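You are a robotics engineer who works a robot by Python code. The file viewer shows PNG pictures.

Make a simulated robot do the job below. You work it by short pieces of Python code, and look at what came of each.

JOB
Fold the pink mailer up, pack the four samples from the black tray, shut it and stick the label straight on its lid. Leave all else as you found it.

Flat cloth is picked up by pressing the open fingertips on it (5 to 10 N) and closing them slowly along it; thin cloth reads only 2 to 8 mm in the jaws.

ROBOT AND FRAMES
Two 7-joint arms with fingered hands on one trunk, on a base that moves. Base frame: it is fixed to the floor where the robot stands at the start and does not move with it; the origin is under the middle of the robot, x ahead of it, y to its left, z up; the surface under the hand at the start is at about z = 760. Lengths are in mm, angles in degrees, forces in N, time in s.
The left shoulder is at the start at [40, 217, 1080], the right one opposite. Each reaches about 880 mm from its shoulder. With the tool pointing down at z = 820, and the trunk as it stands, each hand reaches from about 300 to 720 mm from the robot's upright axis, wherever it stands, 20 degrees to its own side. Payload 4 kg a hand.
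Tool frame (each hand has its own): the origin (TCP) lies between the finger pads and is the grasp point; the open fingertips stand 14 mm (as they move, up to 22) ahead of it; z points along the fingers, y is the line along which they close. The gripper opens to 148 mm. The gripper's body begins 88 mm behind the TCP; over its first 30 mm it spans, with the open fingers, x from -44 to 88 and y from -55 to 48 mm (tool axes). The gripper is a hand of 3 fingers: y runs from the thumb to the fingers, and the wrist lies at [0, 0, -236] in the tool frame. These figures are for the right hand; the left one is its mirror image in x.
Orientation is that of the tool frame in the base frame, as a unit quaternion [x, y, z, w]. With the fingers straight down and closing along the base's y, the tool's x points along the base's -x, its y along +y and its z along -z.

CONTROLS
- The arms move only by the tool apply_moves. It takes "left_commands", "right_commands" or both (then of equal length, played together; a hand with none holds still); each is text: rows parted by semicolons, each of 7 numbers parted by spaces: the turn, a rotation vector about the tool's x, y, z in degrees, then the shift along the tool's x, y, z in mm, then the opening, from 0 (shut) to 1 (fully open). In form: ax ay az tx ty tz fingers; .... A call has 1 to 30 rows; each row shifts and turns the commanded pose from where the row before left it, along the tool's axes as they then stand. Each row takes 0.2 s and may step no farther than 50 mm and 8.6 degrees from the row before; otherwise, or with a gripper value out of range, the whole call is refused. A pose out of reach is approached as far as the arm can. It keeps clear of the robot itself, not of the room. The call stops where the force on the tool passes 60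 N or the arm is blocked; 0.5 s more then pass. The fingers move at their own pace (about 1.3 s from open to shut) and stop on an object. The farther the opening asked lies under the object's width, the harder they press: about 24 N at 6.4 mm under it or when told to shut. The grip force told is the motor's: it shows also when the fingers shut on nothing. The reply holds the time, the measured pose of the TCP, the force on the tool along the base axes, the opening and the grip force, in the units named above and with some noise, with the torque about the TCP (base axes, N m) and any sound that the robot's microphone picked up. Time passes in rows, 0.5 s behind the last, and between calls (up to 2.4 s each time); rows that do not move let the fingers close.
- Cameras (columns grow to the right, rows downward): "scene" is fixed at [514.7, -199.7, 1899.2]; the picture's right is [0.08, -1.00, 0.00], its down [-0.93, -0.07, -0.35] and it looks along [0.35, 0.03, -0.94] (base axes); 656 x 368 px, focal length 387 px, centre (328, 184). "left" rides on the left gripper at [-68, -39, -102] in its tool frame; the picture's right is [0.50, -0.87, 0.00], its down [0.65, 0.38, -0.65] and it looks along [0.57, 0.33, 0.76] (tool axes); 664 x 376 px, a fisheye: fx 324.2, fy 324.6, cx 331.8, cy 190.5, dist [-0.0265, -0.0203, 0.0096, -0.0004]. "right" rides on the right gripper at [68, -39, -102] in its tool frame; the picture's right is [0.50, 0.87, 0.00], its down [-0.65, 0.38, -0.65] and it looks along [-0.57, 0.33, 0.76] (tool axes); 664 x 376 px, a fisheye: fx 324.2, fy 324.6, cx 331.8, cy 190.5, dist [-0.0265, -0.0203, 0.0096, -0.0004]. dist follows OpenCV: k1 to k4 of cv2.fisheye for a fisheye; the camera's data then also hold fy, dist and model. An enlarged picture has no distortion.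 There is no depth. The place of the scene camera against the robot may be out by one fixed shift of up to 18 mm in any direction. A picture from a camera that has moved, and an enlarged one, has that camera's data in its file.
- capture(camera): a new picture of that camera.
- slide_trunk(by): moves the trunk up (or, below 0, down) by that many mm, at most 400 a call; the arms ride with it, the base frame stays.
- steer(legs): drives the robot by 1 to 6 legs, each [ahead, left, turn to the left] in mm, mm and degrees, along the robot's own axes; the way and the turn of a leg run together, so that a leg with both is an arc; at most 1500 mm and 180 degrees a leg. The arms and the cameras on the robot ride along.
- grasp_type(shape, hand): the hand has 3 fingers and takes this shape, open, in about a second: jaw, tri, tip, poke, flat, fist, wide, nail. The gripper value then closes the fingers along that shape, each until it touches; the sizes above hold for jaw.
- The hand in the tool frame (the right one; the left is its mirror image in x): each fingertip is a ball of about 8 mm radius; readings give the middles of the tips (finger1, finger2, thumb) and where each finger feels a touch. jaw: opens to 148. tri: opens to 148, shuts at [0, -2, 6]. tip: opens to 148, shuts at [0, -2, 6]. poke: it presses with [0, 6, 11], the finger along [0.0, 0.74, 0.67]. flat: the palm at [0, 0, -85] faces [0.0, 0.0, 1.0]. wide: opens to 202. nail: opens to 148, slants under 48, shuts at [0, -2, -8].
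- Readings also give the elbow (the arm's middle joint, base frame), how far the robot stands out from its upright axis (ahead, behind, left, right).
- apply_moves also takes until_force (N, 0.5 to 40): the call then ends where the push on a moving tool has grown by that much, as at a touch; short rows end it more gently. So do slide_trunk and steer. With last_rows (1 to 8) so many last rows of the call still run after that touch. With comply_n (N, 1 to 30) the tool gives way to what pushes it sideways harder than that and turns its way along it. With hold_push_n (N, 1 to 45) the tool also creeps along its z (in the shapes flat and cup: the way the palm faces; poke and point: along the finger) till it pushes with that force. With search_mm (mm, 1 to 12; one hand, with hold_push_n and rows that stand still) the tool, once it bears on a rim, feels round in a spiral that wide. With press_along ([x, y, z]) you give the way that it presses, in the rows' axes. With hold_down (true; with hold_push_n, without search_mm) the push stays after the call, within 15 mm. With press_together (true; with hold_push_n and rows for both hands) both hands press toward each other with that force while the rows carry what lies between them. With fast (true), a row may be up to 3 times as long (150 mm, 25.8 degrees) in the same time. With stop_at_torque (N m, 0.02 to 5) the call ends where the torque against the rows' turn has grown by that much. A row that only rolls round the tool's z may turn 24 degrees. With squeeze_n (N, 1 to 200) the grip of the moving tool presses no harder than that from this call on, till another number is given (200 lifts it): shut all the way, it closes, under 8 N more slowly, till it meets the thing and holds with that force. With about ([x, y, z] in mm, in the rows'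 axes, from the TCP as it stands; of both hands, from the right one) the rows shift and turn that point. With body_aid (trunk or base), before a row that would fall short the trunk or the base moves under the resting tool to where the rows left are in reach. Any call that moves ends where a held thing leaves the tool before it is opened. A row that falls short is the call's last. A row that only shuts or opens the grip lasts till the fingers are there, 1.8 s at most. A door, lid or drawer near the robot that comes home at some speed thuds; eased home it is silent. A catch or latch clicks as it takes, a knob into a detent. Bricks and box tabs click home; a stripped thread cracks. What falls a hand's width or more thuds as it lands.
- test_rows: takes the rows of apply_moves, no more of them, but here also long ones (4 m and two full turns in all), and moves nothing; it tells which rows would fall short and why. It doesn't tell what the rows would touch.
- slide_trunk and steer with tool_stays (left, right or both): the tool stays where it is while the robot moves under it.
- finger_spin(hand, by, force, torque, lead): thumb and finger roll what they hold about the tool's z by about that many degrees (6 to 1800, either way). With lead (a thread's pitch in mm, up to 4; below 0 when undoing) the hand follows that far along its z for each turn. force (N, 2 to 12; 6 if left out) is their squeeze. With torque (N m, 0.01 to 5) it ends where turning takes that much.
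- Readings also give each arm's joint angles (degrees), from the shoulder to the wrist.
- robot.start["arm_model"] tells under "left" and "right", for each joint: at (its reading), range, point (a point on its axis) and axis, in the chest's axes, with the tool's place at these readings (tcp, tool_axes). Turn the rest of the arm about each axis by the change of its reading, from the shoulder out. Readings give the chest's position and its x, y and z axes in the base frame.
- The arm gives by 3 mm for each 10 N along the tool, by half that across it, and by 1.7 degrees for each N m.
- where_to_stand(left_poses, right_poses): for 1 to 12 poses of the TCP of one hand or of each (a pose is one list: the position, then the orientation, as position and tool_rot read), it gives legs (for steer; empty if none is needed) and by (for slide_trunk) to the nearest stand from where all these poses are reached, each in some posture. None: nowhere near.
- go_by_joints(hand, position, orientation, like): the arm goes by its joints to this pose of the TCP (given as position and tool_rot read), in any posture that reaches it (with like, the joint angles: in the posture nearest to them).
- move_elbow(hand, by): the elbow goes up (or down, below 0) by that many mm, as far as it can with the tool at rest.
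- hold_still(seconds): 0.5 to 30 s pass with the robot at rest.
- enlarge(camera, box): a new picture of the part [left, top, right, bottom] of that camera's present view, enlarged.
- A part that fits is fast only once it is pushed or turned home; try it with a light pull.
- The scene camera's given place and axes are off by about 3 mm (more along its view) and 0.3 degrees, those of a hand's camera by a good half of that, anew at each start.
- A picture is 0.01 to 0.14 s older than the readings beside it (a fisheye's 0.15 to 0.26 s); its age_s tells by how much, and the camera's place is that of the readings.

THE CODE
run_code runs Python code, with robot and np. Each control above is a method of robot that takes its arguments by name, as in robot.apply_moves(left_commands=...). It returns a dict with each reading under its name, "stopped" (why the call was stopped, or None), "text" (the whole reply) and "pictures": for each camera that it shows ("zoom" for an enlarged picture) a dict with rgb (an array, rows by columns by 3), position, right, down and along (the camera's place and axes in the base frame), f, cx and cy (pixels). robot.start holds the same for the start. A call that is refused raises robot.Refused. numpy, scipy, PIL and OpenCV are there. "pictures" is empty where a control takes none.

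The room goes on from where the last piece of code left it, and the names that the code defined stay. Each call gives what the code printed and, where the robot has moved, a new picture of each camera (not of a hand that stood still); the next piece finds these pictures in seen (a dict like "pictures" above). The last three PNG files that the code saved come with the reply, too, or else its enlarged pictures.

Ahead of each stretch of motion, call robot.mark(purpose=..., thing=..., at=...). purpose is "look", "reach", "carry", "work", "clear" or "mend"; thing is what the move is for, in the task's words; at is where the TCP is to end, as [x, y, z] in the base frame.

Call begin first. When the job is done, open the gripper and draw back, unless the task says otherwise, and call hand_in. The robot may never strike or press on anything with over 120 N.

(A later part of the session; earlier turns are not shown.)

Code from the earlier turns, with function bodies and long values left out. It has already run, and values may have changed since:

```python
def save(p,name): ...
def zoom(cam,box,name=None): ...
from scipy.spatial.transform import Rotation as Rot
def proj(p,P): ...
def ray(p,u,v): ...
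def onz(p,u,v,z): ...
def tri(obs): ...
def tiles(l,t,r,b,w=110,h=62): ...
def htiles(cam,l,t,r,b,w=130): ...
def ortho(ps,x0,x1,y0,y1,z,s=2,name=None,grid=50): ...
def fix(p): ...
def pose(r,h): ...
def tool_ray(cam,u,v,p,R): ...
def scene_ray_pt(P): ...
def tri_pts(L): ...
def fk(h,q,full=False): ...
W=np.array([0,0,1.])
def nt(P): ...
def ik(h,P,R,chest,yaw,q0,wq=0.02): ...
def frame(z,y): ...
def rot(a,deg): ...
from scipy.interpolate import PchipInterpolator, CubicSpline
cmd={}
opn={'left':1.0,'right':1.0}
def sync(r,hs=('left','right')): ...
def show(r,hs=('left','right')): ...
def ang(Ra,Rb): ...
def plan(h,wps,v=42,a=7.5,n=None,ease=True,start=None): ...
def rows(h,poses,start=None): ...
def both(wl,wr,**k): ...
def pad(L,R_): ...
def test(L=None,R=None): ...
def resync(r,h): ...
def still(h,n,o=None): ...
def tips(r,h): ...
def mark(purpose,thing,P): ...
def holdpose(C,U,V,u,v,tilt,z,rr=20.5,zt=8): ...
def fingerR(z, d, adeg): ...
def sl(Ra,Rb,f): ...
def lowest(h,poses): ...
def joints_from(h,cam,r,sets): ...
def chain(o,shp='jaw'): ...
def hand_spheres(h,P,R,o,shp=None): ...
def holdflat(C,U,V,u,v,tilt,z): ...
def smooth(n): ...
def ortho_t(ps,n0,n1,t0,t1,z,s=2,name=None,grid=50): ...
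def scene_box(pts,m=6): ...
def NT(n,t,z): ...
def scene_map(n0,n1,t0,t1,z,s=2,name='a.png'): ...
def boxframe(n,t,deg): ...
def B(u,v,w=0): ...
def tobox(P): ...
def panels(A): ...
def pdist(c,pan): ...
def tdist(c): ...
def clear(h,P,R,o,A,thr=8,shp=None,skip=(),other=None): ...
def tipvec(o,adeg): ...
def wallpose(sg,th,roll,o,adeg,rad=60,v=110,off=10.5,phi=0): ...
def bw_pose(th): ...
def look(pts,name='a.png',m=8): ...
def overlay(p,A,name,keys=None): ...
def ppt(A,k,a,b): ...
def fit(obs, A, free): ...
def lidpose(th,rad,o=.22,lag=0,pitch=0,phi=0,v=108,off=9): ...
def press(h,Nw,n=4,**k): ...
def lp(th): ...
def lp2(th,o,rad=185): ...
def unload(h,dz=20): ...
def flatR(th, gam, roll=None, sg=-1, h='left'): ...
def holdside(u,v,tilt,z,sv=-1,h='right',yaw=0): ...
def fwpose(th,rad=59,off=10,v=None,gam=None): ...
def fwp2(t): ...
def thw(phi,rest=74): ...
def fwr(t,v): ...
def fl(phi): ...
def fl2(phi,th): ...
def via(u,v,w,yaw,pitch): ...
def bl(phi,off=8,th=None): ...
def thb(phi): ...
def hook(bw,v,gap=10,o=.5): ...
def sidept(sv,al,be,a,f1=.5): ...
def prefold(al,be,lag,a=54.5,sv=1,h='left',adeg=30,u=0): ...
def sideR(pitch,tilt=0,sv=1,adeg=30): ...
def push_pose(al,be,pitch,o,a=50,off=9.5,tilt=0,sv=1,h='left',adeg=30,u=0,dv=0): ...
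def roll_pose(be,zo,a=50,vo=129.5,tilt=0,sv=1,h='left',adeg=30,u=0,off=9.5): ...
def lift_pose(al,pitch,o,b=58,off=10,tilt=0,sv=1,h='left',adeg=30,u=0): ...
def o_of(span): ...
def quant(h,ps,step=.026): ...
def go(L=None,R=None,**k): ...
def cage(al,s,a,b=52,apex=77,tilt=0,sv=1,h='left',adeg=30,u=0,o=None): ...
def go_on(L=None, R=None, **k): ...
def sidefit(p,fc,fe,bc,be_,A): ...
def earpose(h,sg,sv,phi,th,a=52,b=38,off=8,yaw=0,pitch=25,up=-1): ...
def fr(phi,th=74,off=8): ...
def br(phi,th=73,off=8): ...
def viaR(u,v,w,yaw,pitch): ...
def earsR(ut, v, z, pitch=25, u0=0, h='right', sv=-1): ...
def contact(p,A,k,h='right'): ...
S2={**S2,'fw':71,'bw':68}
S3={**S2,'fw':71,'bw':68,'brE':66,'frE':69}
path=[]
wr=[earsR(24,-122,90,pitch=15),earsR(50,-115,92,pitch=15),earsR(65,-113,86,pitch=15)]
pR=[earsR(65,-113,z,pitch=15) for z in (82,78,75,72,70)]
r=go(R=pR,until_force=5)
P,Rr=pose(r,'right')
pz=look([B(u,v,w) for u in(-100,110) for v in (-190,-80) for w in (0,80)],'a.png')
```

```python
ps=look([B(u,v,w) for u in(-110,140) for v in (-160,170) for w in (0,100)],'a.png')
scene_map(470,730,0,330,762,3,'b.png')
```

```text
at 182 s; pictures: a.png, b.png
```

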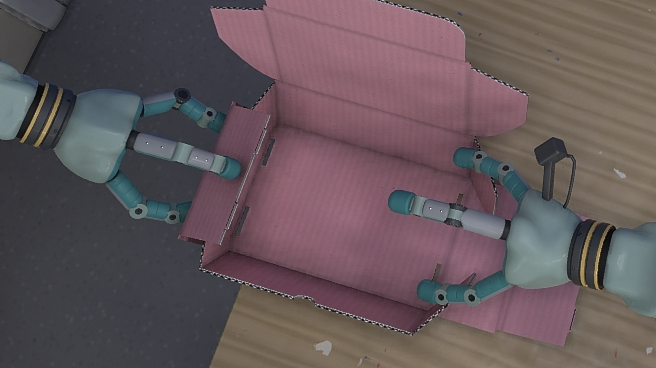

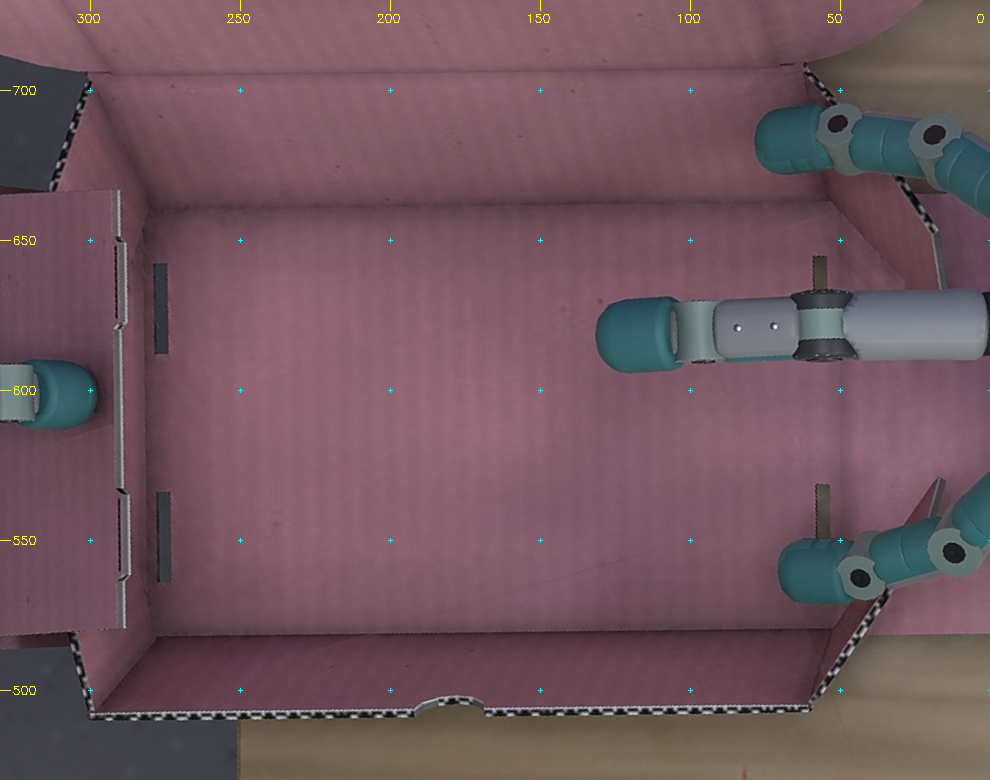

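```python
C,U,V=boxframe(590.3,166,0.7)
obs=[(ps,(200,268),'fw',(70,113.5)),(ps,(411,333),'fw',(70,-113.5)),(ps,(275,81),'bw',(70,113.5)),(ps,(475,137),'bw',(70,-113.5)),
     (ps,(497,192),'brE',(43,64)),(ps,(476,274),'frE',(67,3))]
S3=fit(obs,S3,['fw','bw','brE','frE'])
overlay(ps,S3,'a.png'); overlay(seen['right'],S3,'c.png',['frE','brE','fw','bw','rF','flE','blE','floor'])
print([tobox(t).round() for t in tips(r,'right')],[tobox(t).round() for t in tips(r,'left')])
```

```text
{'fw': np.float64(71.7), 'bw': np.float64(66.4), 'brE': np.float64(45.0), 'frE': np.float64(53.7)} res [ -1.5  -0.1   1.4   0.4  -4.5   4.8  -2.7   6.4  -6.  -13.3   0.9  -0.7]
[array([  78., -109.,   74.]), array([ -51., -114.,   73.]), array([ 13., -82., 183.])] [array([-43., 146.,  44.]), array([  3., 105., 106.]), array([ 45., 149.,  44.])]
at 182 s; pictures: a.png, c.png
```

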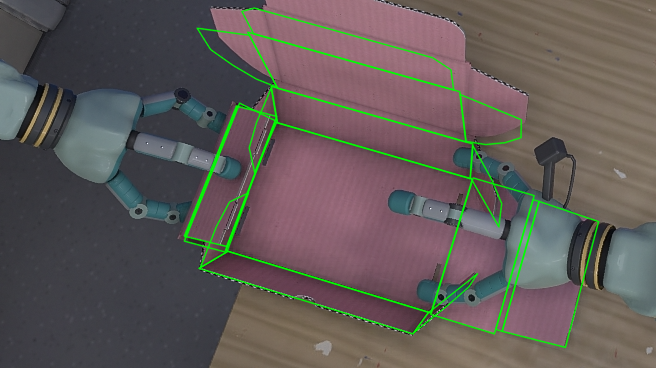

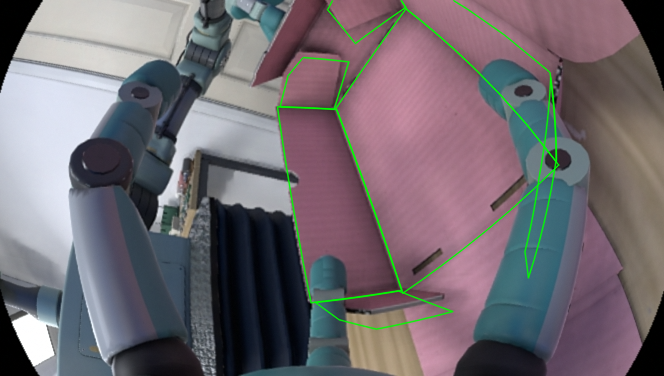

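```python
S3={**S3,'fw':71,'bw':60,'frE':55,'brE':50.6}
def ears_follow(A,ov,back=19):
    pb=tobox(ppt(A,'brE',42,64)); pf=tobox(ppt(A,'frE',42,64))
    half=(pb[0]-pf[0])/2; u0=(pb[0]+pf[0])/2
    os_=np.linspace(0,1,101)
    def rad(o):
        j1,j2,j3,tp=chain(o); return np.interp(6-back,[j2[1],j3[1],tp[1]],[j2[0],j3[0],tp[0]])
    o=float(np.interp(half/np.cos(np.radians(30)),[rad(x) for x in os_],os_))
    p_=np.radians(15); R=frame(V*np.cos(p_)-W*np.sin(p_),-W)
    return B(u0,(pb[1]+pf[1])/2,(pb[2]+pf[2])/2+10.3-ov)-R@np.array([0,rad(o)*.5,6-back]),R,o
for s in np.linspace(0,1,6):
    A={**S3,'fw':71+20*s,'bw':60+31*s,'frE':55+15*s,'brE':50.6+19.4*s}
    p=ears_follow(A,0); print(round(s,1),tobox(p[0]).round(1),round(p[2],2),contact(p,A,'brE'),contact(p,A,'frE'),clear('right',*p,A,thr=10))
P,Rr=pose(r,'right'); print(tobox(P),contact((P,Rr,.91),S3,'frE'),contact((P,Rr,.91),S3,'brE'))
```

```text
0.0 [   7.8 -116.2  116.4] 1.0 (np.float64(-0.3102626780956683), array([  76., -137.,   81.]), 'f30.3') (np.float64(-1.0062728547704811), array([ -60., -137.,   81.]), 'f150.3') ['frE:f150.3 -1', 'brE:f30.3 -0']
0.2 [   6.2 -115.3  112.3] 0.85 (np.float64(-1.0362697755434063), array([  67., -138.,   82.]), 'f30.3') (np.float64(-0.1418438656107064), array([ -54., -134.,   81.]), 'f150.3') ['frE:f150.3 -0', 'brE:f30.3 -1']
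0.4 [   4.6 -114.3  107.2] 0.68 (np.float64(-1.481028006246932), array([  57., -135.,   81.]), 'f30.3') (np.float64(0.48312042103135866), array([ -48., -135.,   81.]), 'f150.3') ['frE:f150.3 0', 'brE:f30.3 -1']
0.6 [   2.9 -113.2  101.3] 0.51 (np.float64(-1.3770643484563028), array([  48., -131.,   79.]), 'f30.3') (np.float64(0.4472934124238943), array([ -42., -131.,   79.]), 'f150.3') ['frE:f150.3 0', 'brE:f30.3 -1']
0.8 [   1.4 -111.9   94.8] 0.34 (np.float64(-1.3988477051886363), array([  40., -131.,   77.]), 'f30.2') (np.float64(-0.07214958565034735), array([ -37., -131.,   77.]), 'f150.2') ['frE:f150.2 -0', 'brE:f30.2 -1']
1.0 [   0.  -110.6   87.8] 0.15 (np.float64(-0.7852669577391609), array([  32., -130.,   74.]), 'f30.2') (np.float64(-0.7852669577391538), array([ -32., -130.,   74.]), 'f150.2') ['frE:f150.2 -1', 'brE:f30.2 -1']
[  13.76 -107.22  112.1 ] (np.float64(2.8164980176621626), array([ -48., -137.,   82.]), 'f150.2') (np.float64(0.8468574780716658), array([  76., -137.,   83.]), 'f30.2')
at 182 s; pictures: none, as the robot has not moved
```

```python
sync(r,['right'])
def As(s): return {**S3,'fw':71+20*s,'bw':60+31*s,'frE':55+15*s,'brE':50.6+19.4*s}
p0=ears_follow(As(0),-4.5); 
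pR=[(cmd['right'][0]*.5+p0[0]*.5+2*W,p0[1],.95),p0,ears_follow(As(0),0),ears_follow(As(0),3),ears_follow(As(0),4)]
mark('reach','the ears of the mailer',pR[-1][0])
r=go(R=pR)
def touches(r,h):
    P,Rr=pose(r,h); return [None if (t is None or isinstance(t,str)) else tobox(P+Rr@np.array(t,float)).round(1) for t in r.get(h+'_touch',[])]
print(touches(r,'right'),tobox(pose(r,'right')[0]))
pz=look([B(u,v,w) for u in(-100,110) for v in (-190,-80) for w in (0,80)],'a.png')
```

```text
t 184.0 stopped: None
  right P [597.5 -74.8 873.8] nt [599.99  51.06 873.8 ] F(n,t,w) [-0.72 -0.46  4.6 ] tq [-0.1   0.03 -0.02] w 147.9 g 0.1 q [ 70.  53. -70. 103. -52.  55. -82.]
     err [0.71 1.03 0.41] [-0.14 -0.34 -0.11]
  >> left_touch: [[-40.6, 28.8, 14.4], -, -]
  >> right_touch: [[66.8, 46.2, -12.1], [-68.9, 46.2, -12.4], -]
  >> right joints allow a turn about the tool's z of: [310.0, -100.0]
[array([  75.3, -138.9,   71.8]), array([ -60.4, -138.9,   71. ]), None] [   8.29 -115.05  112.8 ]
at 184 s; pictures: scene, right, a.png
```

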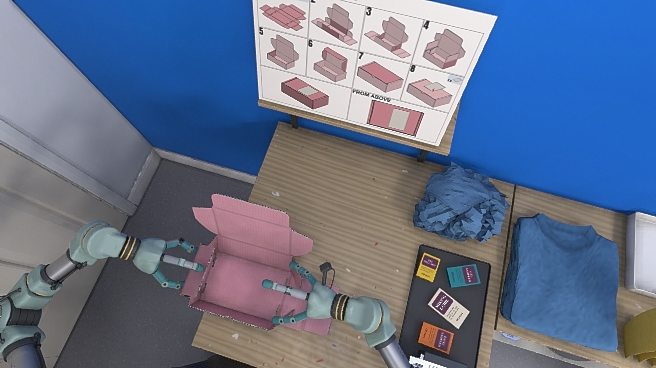

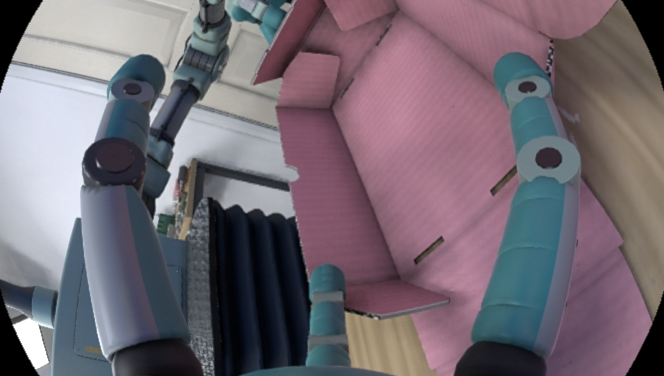

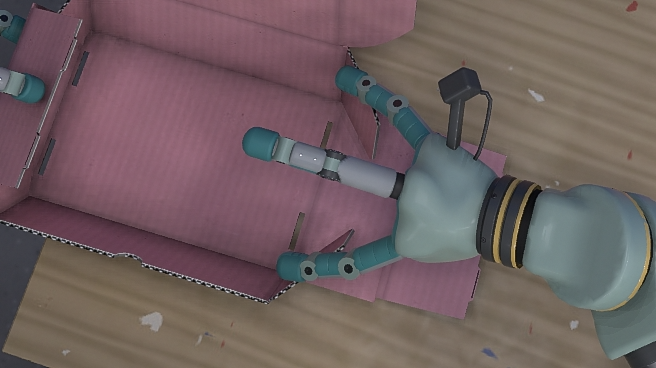

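```python
ss=np.linspace(0,1,13)
pp=[ears_follow(As(s),8.5) for s in ss]
pR=[(pp[0][0],pp[0][1],1.0)]+[(pp[i][0],pp[i][1],pp[i-1][2]) for i in range(1,13)]+[pp[-1]]
mark('work','the front and back walls of the mailer',pR[-1][0])
r=go(R=pR)
print(touches(r,'right'),tobox(pose(r,'right')[0]))
ps=look([B(u,v,w) for u in(-110,140) for v in (-160,170) for w in (0,100)],'a.png')
```

```text
t 187.9 stopped: None
  right P [588.8 -66.  844. ] nt [589.66  57.86 844.  ] F(n,t,w) [-3.08 -1.37  9.4 ] tq [-0.16 -0.3  -0.07] w 21.2 g 0.1 q [ 66.  53. -71. 104. -52.  52. -85.]
     err [-1.44  2.83  3.74] [-0.05 -1.   -0.03]
  >> left_touch: [-, -, [5.2, -47.3, 10.3]]
  >> right_touch: [[36.3, 22.2, -7.4], -, -]
  >> right joints allow a turn about the tool's z of: [320.0, -90.0]
[array([  34.7, -121. ,   64.1]), None, None] [  -1.97 -108.12   83.  ]
at 188 s; pictures: scene, right, a.png
```

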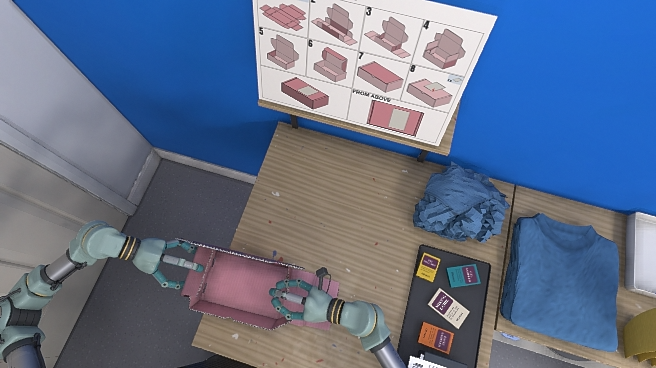

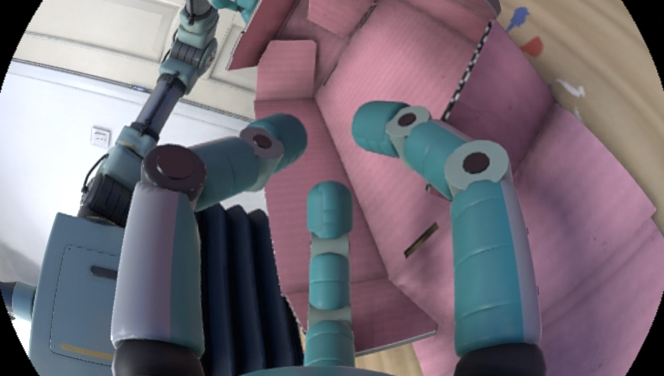

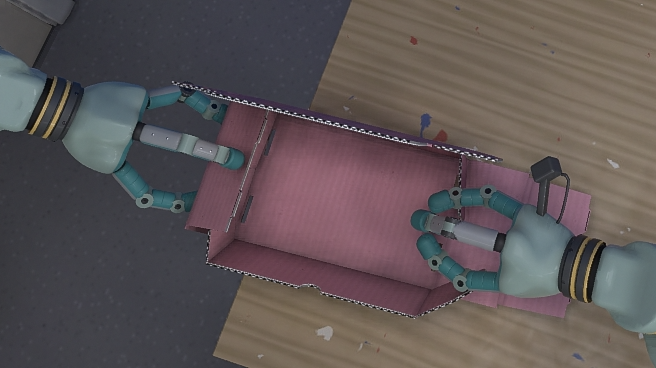

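```python
scene_map(470,730,-20,330,762,3,'b.png')
S4={**S3,'bw':91,'fw':64,'frE':30,'brE':82,'flE':88,'blE':88}
overlay(ps,S4,'a.png'); overlay(seen['right'],S4,'c.png',['frE','brE','fw','bw','flE','blE','floor'])
```

```text
at 188 s; pictures: b.png, a.png, c.png
```

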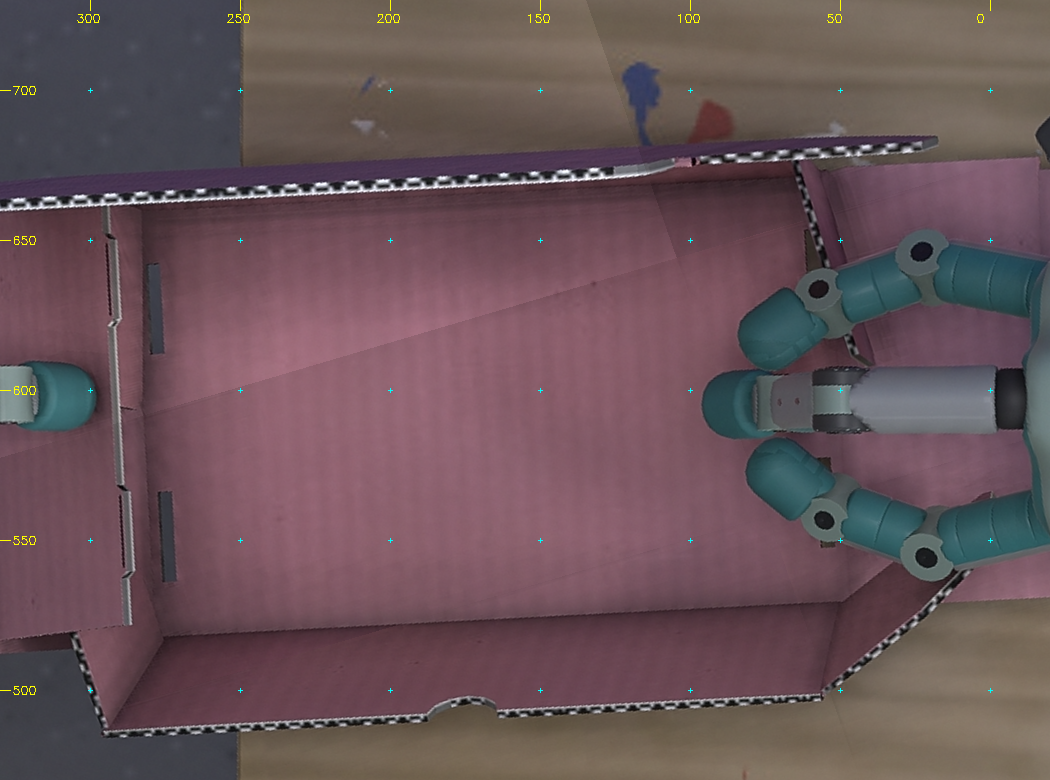

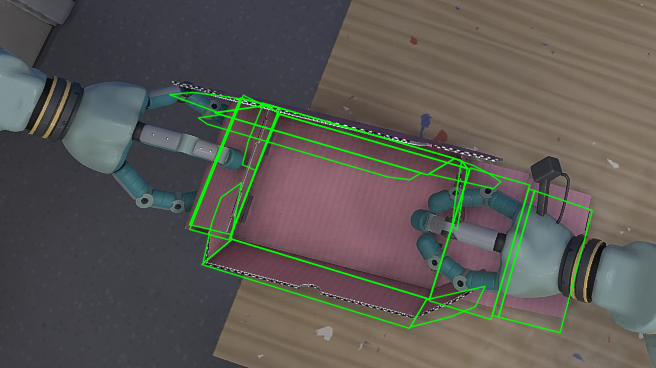

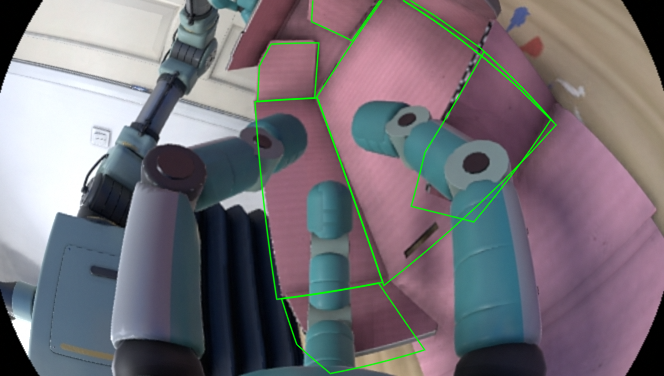

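```python
C,U,V=boxframe(595,166.3,3.0)
S4={**S4,'fw':67,'frE':36,'brE':79,'lid':8}
overlay(seen['right'],S4,'c.png',['frE','brE','fw','bw','flE','blE','floor'])
print(touches(r,'right'),tobox(pose(r,'right')[0]),tobox(cmd['right'][0]))
def linkpt(o,adeg,s):
    j1,j2,j3,tp=chain(o); q=j3+(tp-j3)*s; a=np.radians(adeg); return np.array([q[0]*np.cos(a),q[0]*np.sin(a),q[1]])
Pc,Rc=cmd['right']
print('cmd link pts',[tobox(Pc+Rc@linkpt(opn['right'],a,0.1)).round(1) for a in (30,150)], np.degrees(Rot.from_matrix(Rc@ears_follow(As(1),0)[1].T).as_rotvec()))
print([tobox(ppt(S4,'brE',*ab)).round(1) for ab in ((43,64),(55,58),(67,52))])
def two(bk,fr_u,fr_z,s=.1,pitch=15):
    # back link point at bk (u,v,z); front link point at (fr_u, same v, fr_z)
    d=np.hypot(bk[0]-fr_u,bk[2]-fr_z); os_=np.linspace(0,1,101)
    o=float(np.interp(d,[2*linkpt(x,30,s)[0] for x in os_],os_))
    p_=np.radians(pitch); R=rot(V,np.degrees(np.arctan2(fr_z-bk[2],bk[0]-fr_u)))@frame(V*np.cos(p_)-W*np.sin(p_),-W)
    return B(*bk)-R@linkpt(o,30,s),R,o
for bk,fu,fz,s in [((31,-122,66),-28,70,.1),((30,-122,66),-50,82,.15),((29,-122,66),-80,84,.2),((26,-122,65),-110,78,.3),((25,-122,64),-111,62,.3)]:
    p=two(bk,fu,fz,s); print(round(p[2],2),tobox(p[0]).round(),[tobox(p[0]+p[1]@linkpt(p[2],150,x)).round() for x in (s,1)],clear('right',*p,S4,thr=12))
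```

```text
[array([  25.1, -122.3,   64.1]), None, None] [ -11.01 -108.01   83.  ] [  -9.15 -110.58   79.26]
cmd link pts [array([  18.7, -124. ,   65.6]), array([ -38. , -121.7,   65.6])] [ 0.  -0.  -2.3]
[array([  28.7, -121.7,   63.3]), array([  17., -124.,   57.]), array([   5.3, -126.3,   50.8])]
0.17 [   2. -109.   82.] [array([ -28., -122.,   70.]), array([ -16., -106.,   72.])] ['frE:f150.1 6', 'brE:f30.3 -8']
0.42 [  -6. -105.   93.] [array([ -50., -122.,   82.]), array([ -43., -104.,   80.])] ['frE:f150.1 9', 'brE:f30.3 -8']
0.74 [ -21. -102.  102.] [array([ -80., -122.,   84.]), array([ -80., -104.,   80.])] ['frE:f150.2 10', 'brE:f30.3 -8']
1.0 [ -38. -101.  106.] [array([-109., -122.,   78.]), array([-113., -106.,   72.])] ['fw:f150.3 6', 'frE:f150.3 9', 'brE:f30.3 -8']
1.0 [ -43. -101.   98.] [array([-111., -122.,   62.]), array([-114., -106.,   56.])] ['fw:f150.3 4', 'frE:f150.3 4', 'brE:f30.3 -8']
at 188 s; pictures: c.png
```

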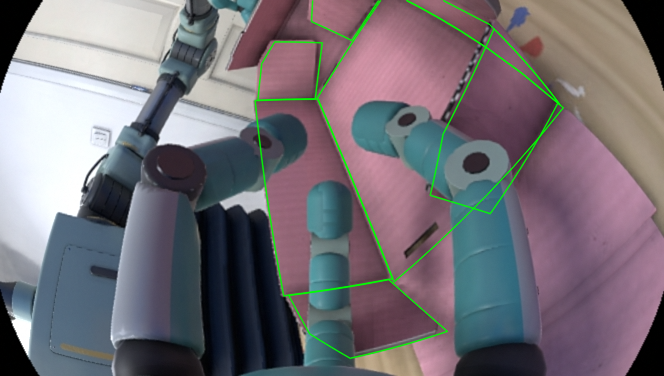

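```python
keys=[((19,-124,65.5),-38,65.6,.1),((20,-123.5,65.3),-44,77,.12),((21,-123,65),-62,83,.17),((21,-123,64.5),-88,84,.24),((21,-122.5,64.2),-108,80,.3),((21,-122,64),-114,70,.3),((21,-122,64),-114,61,.3)]
K=np.array([[*k[0],*k[1:]] for k in keys]); d=np.r_[0,np.cumsum(np.hypot(np.diff(K[:,3]),np.diff(K[:,4])))]
fK=PchipInterpolator(d,K); pR=[]
for i,x in enumerate(np.linspace(0,d[-1],13)[1:]):
    k=fK(x); p=two(k[:3],k[3],k[4],k[5]); bk=B(*k[:3])
    Ry=rot(W,-2.3*max(0,1-(i+1)/6)); p=(bk+Ry@(p[0]-bk),Ry@p[1],p[2]); pR.append(p)
    print(round(p[2],2),tobox(p[0]).round(),clear('right',*p,S4,thr=10))
test(R=pR)
mark('mend','the front wall of the mailer',pR[-1][0])
r=go(R=pR)
print(touches(r,'right'),tobox(pose(r,'right')[0]))
ps=look([B(u,v,w) for u in(-110,140) for v in (-160,170) for w in (0,100)],'a.png')
```

```text
0.2 [  -8. -110.   84.] ['frE:f150.1 -0', 'brE:f30.2 -5']
0.27 [ -10. -108.   88.] ['frE:f150.1 4', 'brE:f30.2 -5']
0.37 [ -13. -106.   92.] ['frE:f150.1 7', 'brE:f30.3 -5']
0.47 [ -16. -105.   95.] ['frE:f150.2 8', 'brE:f30.3 -6']
0.56 [ -20. -104.   97.] ['frE:f150.2 8', 'brE:f30.3 -6']
0.65 [ -24. -104.   99.] ['frE:f150.2 9', 'brE:f30.3 -6']
0.74 [ -29. -104.  102.] ['frE:f150.2 9', 'brE:f30.3 -6']
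0.83 [ -33. -103.  104.] ['fw:tip150 5', 'frE:f150.3 9', 'brE:f30.3 -6']
0.91 [ -38. -102.  105.] ['fw:tip150 5', 'frE:f150.3 9', 'brE:f30.3 -6']
0.97 [ -42. -101.  105.] ['fw:f150.3 7', 'frE:f150.3 10', 'brE:f30.3 -6']
0.99 [ -45. -101.  101.] ['fw:f150.3 6', 'frE:f150.3 8', 'brE:f30.3 -6']
0.99 [ -47. -101.   97.] ['fw:f150.3 7', 'frE:f150.3 7', 'brE:f30.3 -6']
test 12 every row is in reach
right fingertips at the last pose, as now bent (base frame): [[574.0, -49.0, 849.0], [538.0, -45.0, 846.0], [555.0, -40.0, 874.0]]
t 190.8 stopped: None
  right P [555.2 -52.4 856.8] nt [553.96  64.18 856.8 ] F(n,t,w) [-0.01 -0.41  0.  ] tq [ 0.02  0.02 -0.01] w 146.8 g 0.0 q [ 66.  56. -70. 112. -54.  50. -81.]
     err [ 1.09  0.85 -1.38] [-0.03 -0.51 -0.18]
  >> right joints allow a turn about the tool's z of: [320.0, -100.0]
[] [-46.33 -99.83  95.8 ]
at 191 s; pictures: scene, right, a.png
```

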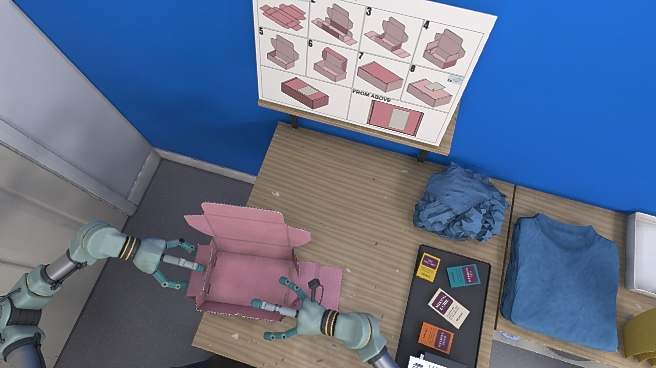

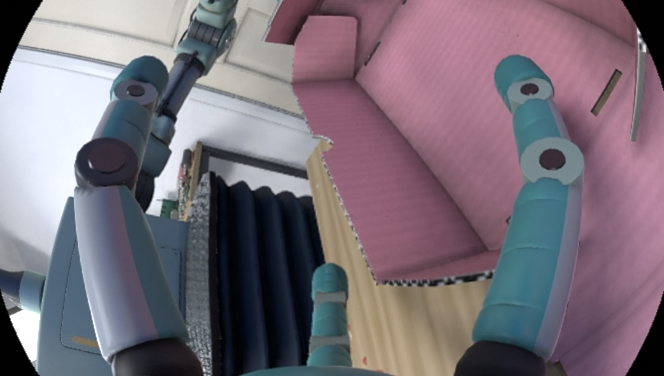

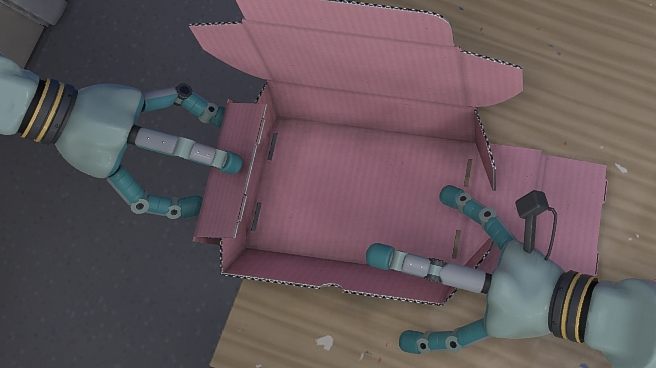

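```python
scene_map(470,750,-20,330,762,3,'b.png')
print(touches(r,'left'),r['left_ft_force'])
```

```text
[] [-0.2, 0.6, -0.2]
at 191 s; pictures: b.png
```

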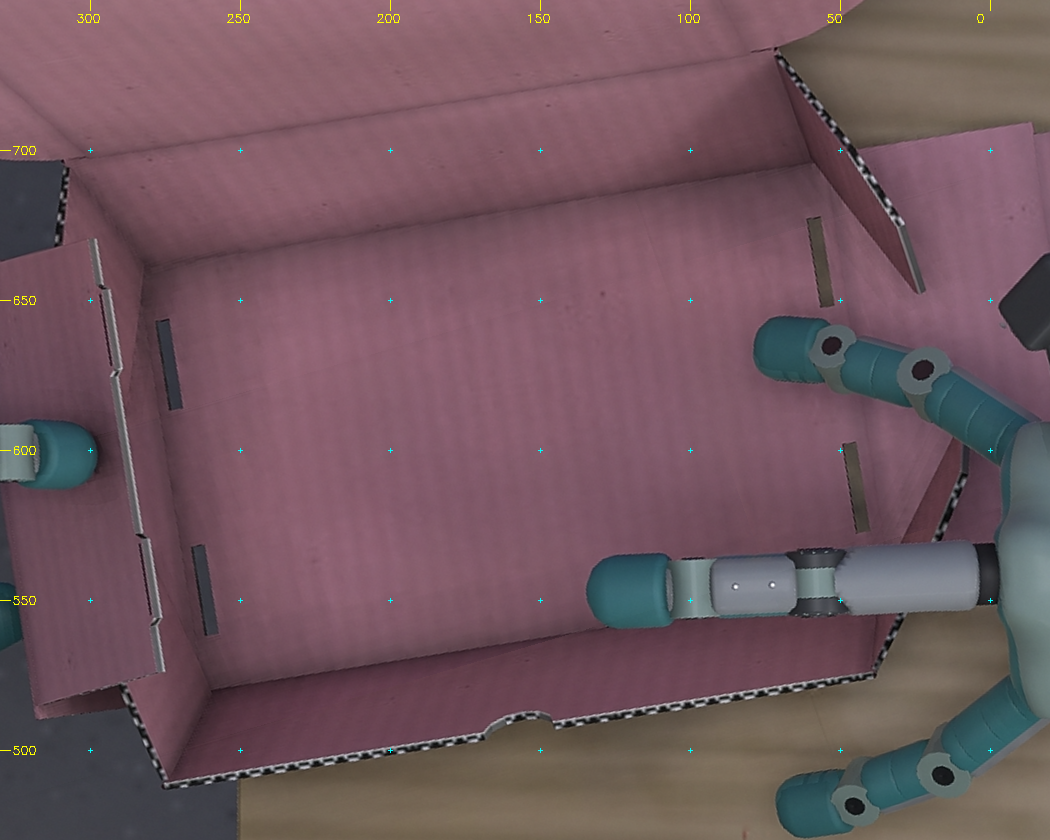

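```python
C,U,V=boxframe(607.9,159.1,8.95)
S5={**S4,'fw':67,'bw':67.5,'frE':55,'brE':62,'lo':68,'ls':25,'li':50,'flE':84,'blE':84}
overlay(ps,S5,'a.png')
def ears_follow(A,ov,a=36,back=13,pitch=-2):
    b=67-3*a/43
    pb=tobox(ppt(A,'brE',a,b)); pf=tobox(ppt(A,'frE',a,b))
    half=(pb[0]-pf[0])/2; u0=(pb[0]+pf[0])/2
    os_=np.linspace(0,1,101)
    def rad(o):
        j1,j2,j3,tp=chain(o); return np.interp(6-back,[j2[1],j3[1],tp[1]],[j2[0],j3[0],tp[0]])
    o=float(np.interp(half/np.cos(np.radians(30)),[rad(x) for x in os_],os_))
    p_=np.radians(pitch); R=rot(V,np.degrees(np.arctan2(pf[2]-pb[2],2*half)))@frame(V*np.cos(p_)-W*np.sin(p_),-W)
    return B(u0,(pb[1]+pf[1])/2,(pb[2]+pf[2])/2+9.5-ov)-R@np.array([0,rad(o)*.5,6-back]),R,o
def As(s): return {**S5,'fw':67+24*s,'bw':67.5+23.5*s,'frE':55+17*s,'brE':62+12*s}
def ef(s,ov): return ears_follow(As(s),ov,a=36.5-3*s,back=13+3*s)
for s in np.linspace(0,1,6):
    A=As(s); p=ef(s,0); print(round(s,1),tobox(p[0]).round(1),round(p[2],2),contact(p,A,'brE'),contact(p,A,'frE'),clear('right',*p,A,thr=12))
sync(r,['right','left'])
p0=ef(0,-8)
wr=[(cmd['right'][0]+28*W,None,1),(p0[0]+8*W-20*U,p0[1],1),p0]
wr[0]=(wr[0][0],sl(cmd['right'][1],p0[1],.3),1)
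pR=plan('right',wr,v=25,a=5)
for p in pR: print(tobox(p[0]).round(),clear('right',*p,S5,thr=10))
test(R=pR+[ef(1,9)])
print([tobox(t).round() for t in tips(r,'left')],clear('left',*cmd['left'],opn['left'],S5),clear('left',*cmd['left'],opn['left'],As(1)))
```

```text
0.0 [  -1.6 -126.9  120.6] 0.99 (np.float64(-0.9665567172893343), array([  67., -132.,   81.]), 'f30.3') (np.float64(-1.2713598011137233), array([ -68., -140.,   81.]), 'f150.3') ['frE:f150.3 -1', 'brE:f30.3 -1']
0.2 [  -1.2 -124.3  116.6] 0.87 (np.float64(-0.7350818177768339), array([  61., -133.,   81.]), 'f30.3') (np.float64(-1.1113189230007094), array([ -63., -133.,   80.]), 'f150.3') ['frE:f150.3 -1', 'brE:f30.3 -1']
0.4 [  -0.9 -121.7  112.1] 0.75 (np.float64(-0.8155234424613038), array([  55., -130.,   80.]), 'f30.3') (np.float64(-1.1425599732637242), array([ -57., -134.,   79.]), 'f150.3') ['frE:f150.3 -1', 'brE:f30.3 -1']
0.6 [  -0.6 -119.1  107.2] 0.63 (np.float64(-0.8276788759305873), array([  49., -127.,   78.]), 'f30.3') (np.float64(-1.31275708198182), array([ -51., -131.,   78.]), 'f150.3') ['frE:f150.3 -1', 'brE:f30.3 -1']
0.8 [  -0.4 -116.6  101.9] 0.51 (np.float64(-1.0495784146754037), array([  45., -128.,   76.]), 'f30.3') (np.float64(-1.4993603234311248), array([ -45., -128.,   76.]), 'f150.3') ['frE:f150.3 -1', 'brE:f30.3 -1']
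1.0 [  -0.2 -114.1   96.4] 0.39 (np.float64(-1.3668847880078623), array([  39., -125.,   73.]), 'f30.3') (np.float64(-1.7540211834717123), array([ -41., -128.,   72.]), 'f150.2') ['frE:f150.2 -2', 'brE:f30.3 -1']
[-68. -85. 111.] []
[-67. -87. 126.] []
[ -53. -104.  133.] []
[ -32. -123.  136.] []
[ -12. -127.  134.] []
[  -2. -127.  129.] ['frE:f150.3 6', 'brE:f30.3 7']
test 7 every row is in reach
right fingertips at the last pose, as now bent (base frame): [[692.0, -80.0, 808.0], [551.0, -72.0, 808.0], [621.0, -80.0, 930.0]]
[array([-38., 160.,  44.]), array([  2., 113., 106.]), array([ 49., 150.,  44.])] ['lo:tip270 5', 'li:tip30 1'] ['lo:tip270 5', 'li:tip30 1']
at 191 s; pictures: scene, a.png
```

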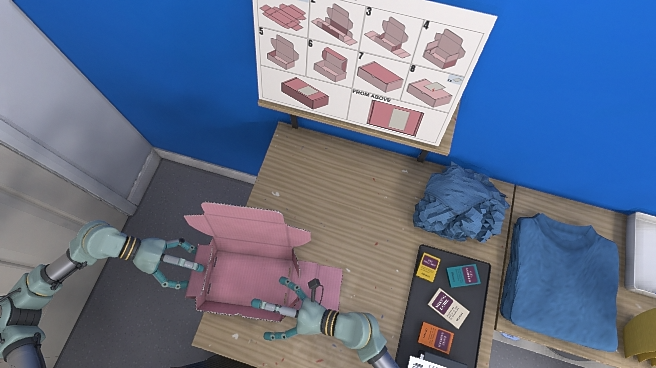

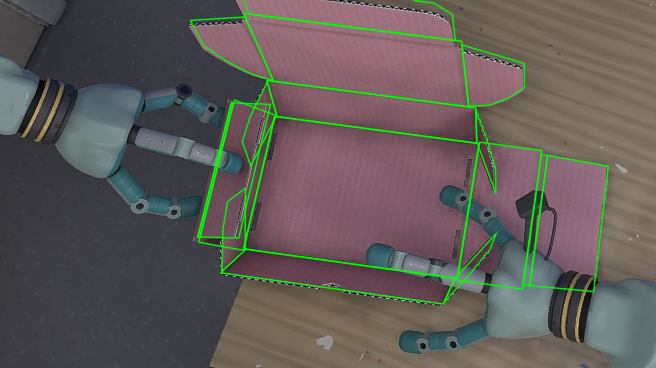

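```python
pR2=pR+[ef(0,-2),ef(0,3),ef(0,7)]
mark('mend','the ears of the mailer',pR2[-1][0])
r=go(R=pR2)
print(touches(r,'right'),tobox(pose(r,'right')[0]))
print([tobox(ppt(S5,k,43,64)).round(1) for k in ('brE','frE')])
pz=look([B(u,v,w) for u in(-100,110) for v in (-190,-80) for w in (0,80)],'a.png')
```

```text
t 193.4 stopped: stopped in row 8 (right hand): the arm was blocked (forearm on something outside); the commanded pose is now the measured one
  right P [ 618.5 -100.2  896.8] nt [625.82  30.58 896.8 ] F(n,t,w) [-0.51 -0.01 -0.5 ] tq [-0.02 -0.    0.02] w 147.6 g 0.1 q [  66.   47.  -67.   84.  -38.   76. -111.]
     err [-0.81 -2.79 22.21] [-0.15 -0.87 -0.54]
  >> right joints allow a turn about the tool's z of: [330.0, -70.0]
  >> the right forearm leant on something, up to 72 N
  >> hardest press of base, trunk or arm so far: 72 N
  >> stops so far: 1
  >> stopped in row 8 (right hand): the arm was blocked (forearm on something outside); the commanded pose is now the measured one
[] [  -2.29 -129.74  135.8 ]
[array([  61.4, -133.7,   73.7]), array([ -64.6, -138.2,   72.7])]
at 193 s; hardest press of base, trunk or arm so far: 72 N; pictures: scene, right, a.png
```

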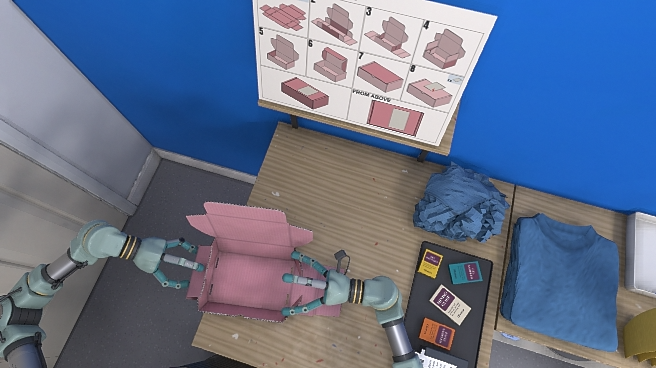

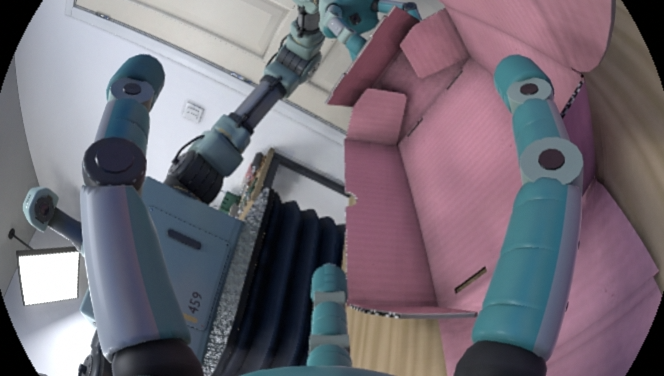

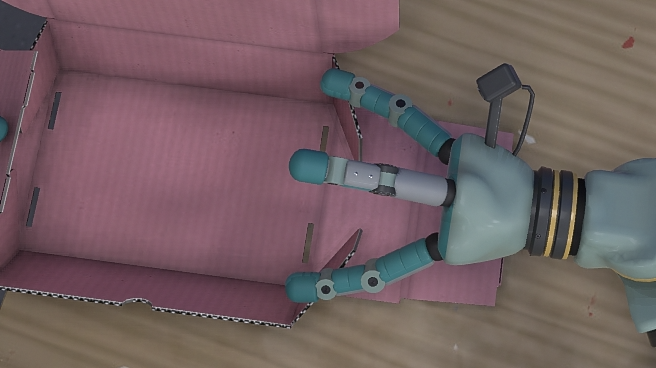

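```python
print(r['text'])
pt=zoom('scene',[360,230,540,368],'a.png')
pt2=zoom('scene',[385,325,480,368],'b.png')
```

```text
clock: 193.4
left_position: [641.4, 175.2, 830.5]
left_tool_rot: [0.727, -0.504, 0.197, 0.424]
left_ft_force: [0.2, 0.6, -1.2]
left_torque: [0.03, 0.01, -0.04]
left_width: 84.3
left_grip_force: 0.1
left_shape: jaw
left_fingertips: [[-44.2, 25.3, 6.4], [43.0, 24.4, 6.3], [0.0, -50.3, 5.5]]
left_joint angles: [62.0, 58.7, -54.3, 103.7, -81.5, 79.1, 45.2]
left_elbow: [476.0, 558.5, 904.9]
right_position: [618.5, -100.2, 896.8]
right_tool_rot: [-0.695, 0.014, -0.03, 0.718]
right_ft_force: [-0.5, 0.1, -0.5]
right_torque: [-0.02, 0.0, 0.02]
right_width: 147.6
right_grip_force: 0.1
right_shape: jaw
right_fingertips: [[70.9, 41.4, 5.9], [-70.6, 41.0, 5.9], [-0.4, -83.0, 5.6]]
right_joint angles: [65.7, 47.0, -67.0, 84.4, -37.5, 76.2, -110.6]
right_elbow: [331.5, -413.6, 885.7]
right joints allow a turn about the tool's z of: [330.0, -70.0]
the right forearm leant on something, up to 72 N
trunk travel left (down, up): [-157.0, 349.0]
robot x, y, heading: [139.0, 100.0, -11.6]
stands out: [619.0, 276.0, 595.0, 541.0]
chest position: [145.5, 101.7, 986.1]
chest axes: [[0.9787, -0.205, -0.005], [0.205, 0.9788, -0.0005], [0.005, -0.0005, 1.0]]
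hardest press of base, trunk or arm so far: 72 N
stops so far: 1
stopped in row 8 (right hand): the arm was blocked (forearm on something outside); the commanded pose is now the measured one
at 194 s; hardest press of base, trunk or arm so far: 72 N; pictures: a.png, b.png
```

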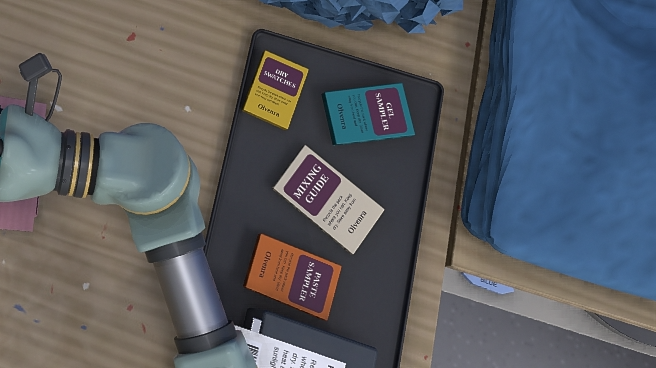

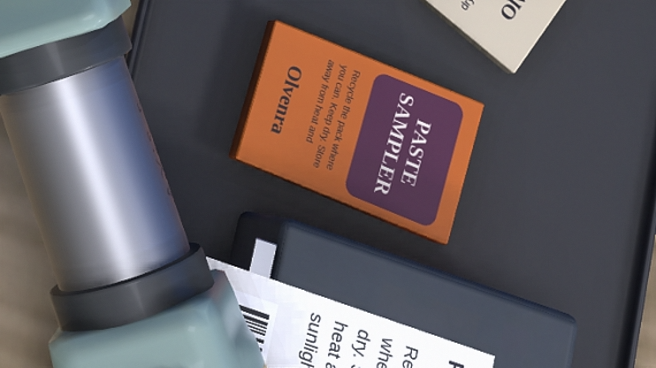

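```python
print([j['range'] for j in robot.start['arm_model']['right']['joints']] if 'joints' in robot.start['arm_model']['right'] else robot.start['arm_model']['right'])
mark('mend','the label dispenser',pose(r,'right')[0])
r=robot.move_elbow(hand='right',by=130); sync(r,['right']); show(r); print(r['right_elbow'])
pt2=zoom('scene',[385,325,480,368],'b.png')
```

```text
{'at': [100.45, 62.79, -77.27, 115.76, -127.59, 137.08, 93.86], 'range': [[-66.0, 170.0], [-23.0, 147.0], [-147.0, 147.0], [2.0, 144.0], [-164.0, 164.0], [-164.0, 164.0], [-172.0, 172.0]], 'point': [[35.2, -145.1, 1.2], [35.2, -215.2, 1.2], [84.4, -312.7, 10.7], [223.7, -526.6, 44.0], [294.1, -474.7, 78.1], [395.2, -325.8, 135.2], [395.6, -325.8, 80.2]], 'axis': [[0.0, -1.0, 0.0012], [0.1857, -0.0012, -0.9826], [0.4493, -0.8892, 0.086], [-0.3737, -0.0996, 0.9222], [0.5355, 0.7886, 0.3022], [-0.0544, 0.8634, -0.5016], [0.0078, -0.0011, -1.0]], 'slides': [False, False, False, False, False, False, False], 'tcp': [397.1, -326.0, -100.5], 'tool_axes': [[-1.0, -0.0001, -0.0078], [0.0, 1.0, -0.0011], [0.0078, -0.0011, -1.0]]}
t 195.6 stopped: None
  left P [640.2 175.3 831.2] nt [589.76 304.57 831.2 ] F(n,t,w) [-0.36  0.74 -1.  ] tq [-0.01 -0.   -0.03] w 84.3 g 0.0 q [ 63.  59. -55. 104. -81.  79.  45.]
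     err [-0.1  0.8  1.7] [ 0.08  0.03 -0.13]
  right P [ 617.4 -101.   898.7] nt [624.91  29.57 898.7 ] F(n,t,w) [-0.74 -0.36  0.4 ] tq [-0.01  0.01 -0.01] w 147.6 g 0.1 q [ 100.   44. -126.   85.    3.   79. -145.]
     err [0. 0. 0.] [0. 0. 0.]
  >> hardest press of base, trunk or arm so far: 72 N
  >> stops so far: 1
[358.4, -408.6, 1016.1]
at 196 s; hardest press of base, trunk or arm so far: 72 N; pictures: scene, b.png
```

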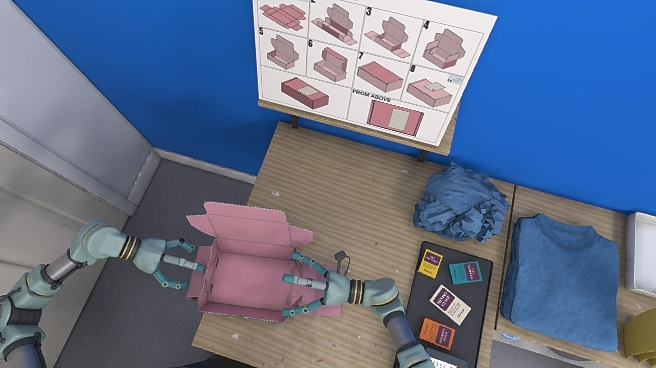

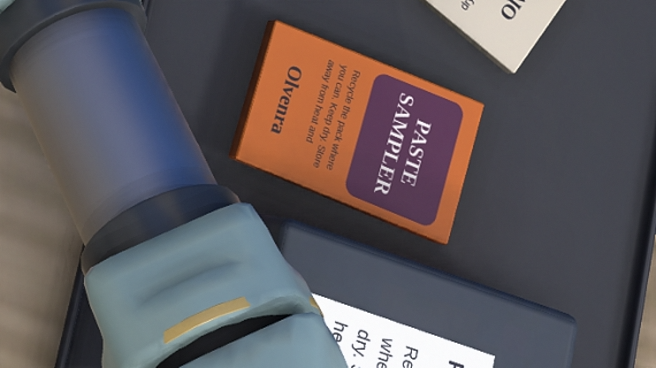

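```python
def armclear(h,r=None,P=None,R=None,E=None):
    if P is None: P,R=pose(r,h)
    if E is None: E=np.array(r[h+'_elbow'],float)
    Wr=P+R@np.array([0,0,-236.]); out=[]
    for s in np.linspace(0,1,21):
        q=nt(Wr+(E-Wr)*s); rad=np.interp(s,[0,.2,.3,.55,.6,1],[50,48,36,36,55,60])
        d=np.array([max(455-q[0],0,q[0]-575),max(-470-q[1],0,q[1]+305),max(q[2]-846,0)]); out.append((np.linalg.norm(d)-rad,q[2]-760-rad))
    return np.min(out,0).round()
print(armclear('right',r))
pR2=[ef(0,-9),ef(0,-2),ef(0,3),ef(0,7)]
mark('reach','the ears of the mailer',pR2[-1][0])
r=go(R=pR2)
print(touches(r,'right'),tobox(pose(r,'right')[0]),r['right_elbow'],armclear('right',r))
print([tobox(ppt(S5,k,43,64)).round(1) for k in ('brE','frE')])
pz=look([B(u,v,w) for u in(-100,110) for v in (-190,-80) for w in (0,80)],'a.png')
```

```text
[63. 81.]
t 196.9 stopped: None
  right P [617.6 -98.5 877.9] nt [624.58  32.06 877.9 ] F(n,t,w) [-0.03 -2.26  8.9 ] tq [-0.26  0.05  0.06] w 147.7 g 0.1 q [  94.   44. -119.   82.   -1.   79. -142.]
     err [-1.71 -1.09  3.31] [ 0.27 -0.24 -0.04]
  >> right_touch: [[65.4, 43.5, -13.8], [-65.0, 41.5, -17.6], -]
  >> right joints allow a turn about the tool's z of: [330.0, -70.0]
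  >> hardest press of base, trunk or arm so far: 72 N
  >> stops so far: 1
[array([  62.6, -140.2,   73.6]), array([ -67.9, -144. ,   74.1]), None] [  -3.28 -128.09  116.9 ] [361.9, -407.9, 987.0] [43. 58.]
[array([  61.4, -133.7,   73.7]), array([ -64.6, -138.2,   72.7])]
at 197 s; hardest press of base, trunk or arm so far: 72 N; pictures: scene, right, a.png
```

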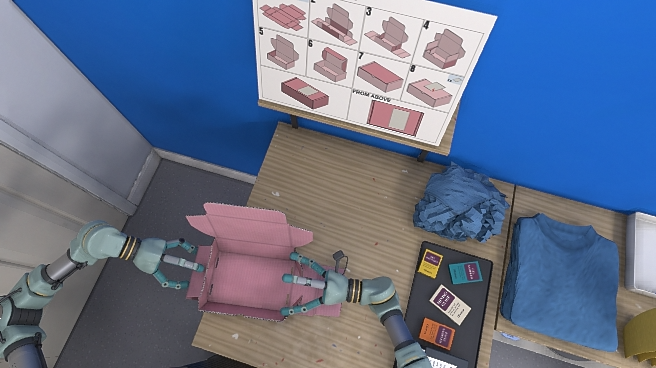

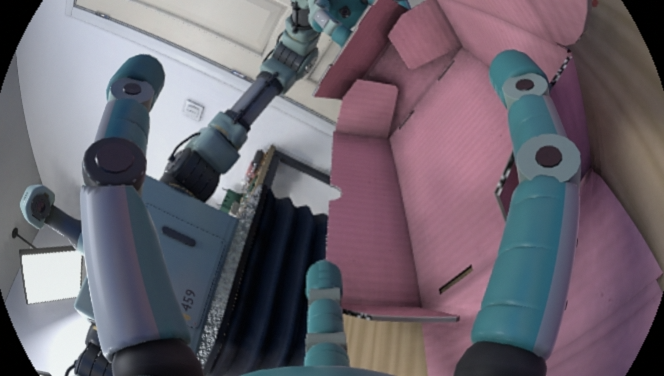

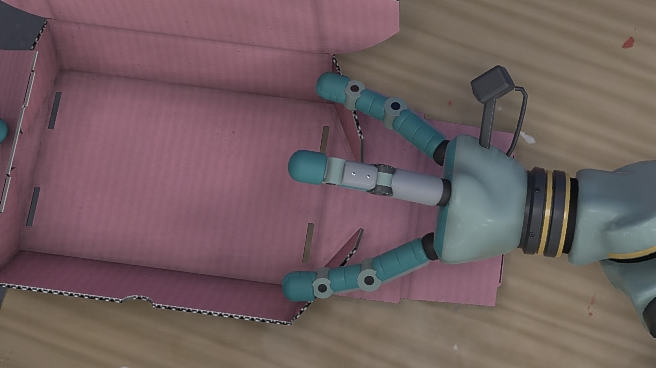

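```python
ss=np.linspace(0,1,13)
pp=[ef(s,8.5) for s in ss]
pA=[(pp[i][0],pp[i][1],pp[i-1][2] if i>1 else 1.0) for i in range(1,7)]+[pp[6]]
mark('work','the front and back walls of the mailer',pA[-1][0])
r=go(R=pA)
print(touches(r,'right'),tobox(pose(r,'right')[0]),r['right_elbow'],armclear('right',r))
print([tobox(ppt(As(.5),k,43,64)).round(1) for k in ('brE','frE')])
ps=look([B(u,v,w) for u in(-110,140) for v in (-160,170) for w in (0,100)],'a.png'); overlay(ps,As(.5),'b.png',['fw','bw','frE','brE','floor'])
```

```text
t 199.3 stopped: None
  right P [620.6 -95.1 874.9] nt [626.81  36.01 874.9 ] F(n,t,w) [  2.13 -10.49  28.7 ] tq [-0.93 -0.14  0.05] w 108.9 g 0.1 q [  94.   44. -119.   82.   -1.   78. -142.]
     err [ 0.06 -4.11 12.69] [-0.39 -0.35 -0.04]
  >> left_touch: [-, -, [6.1, -46.5, 9.3]]
  >> right_touch: [[63.5, 41.6, -21.3], [-63.6, 39.7, -22.9], -]
  >> right joints allow a turn about the tool's z of: [330.0, -60.0]
  >> hardest press of base, trunk or arm so far: 72 N
  >> stops so far: 1
[array([  63.3, -144.7,   72.2]), array([ -63.8, -146.3,   73.1]), None] [  -0.47 -124.54  113.9 ] [363.2, -404.0, 987.3] [45. 58.]
[array([  44.8, -129.6,   70.3]), array([ -46.4, -132.7,   70.2])]
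at 199 s; hardest press of base, trunk or arm so far: 72 N; pictures: scene, right, a.png, b.png
```

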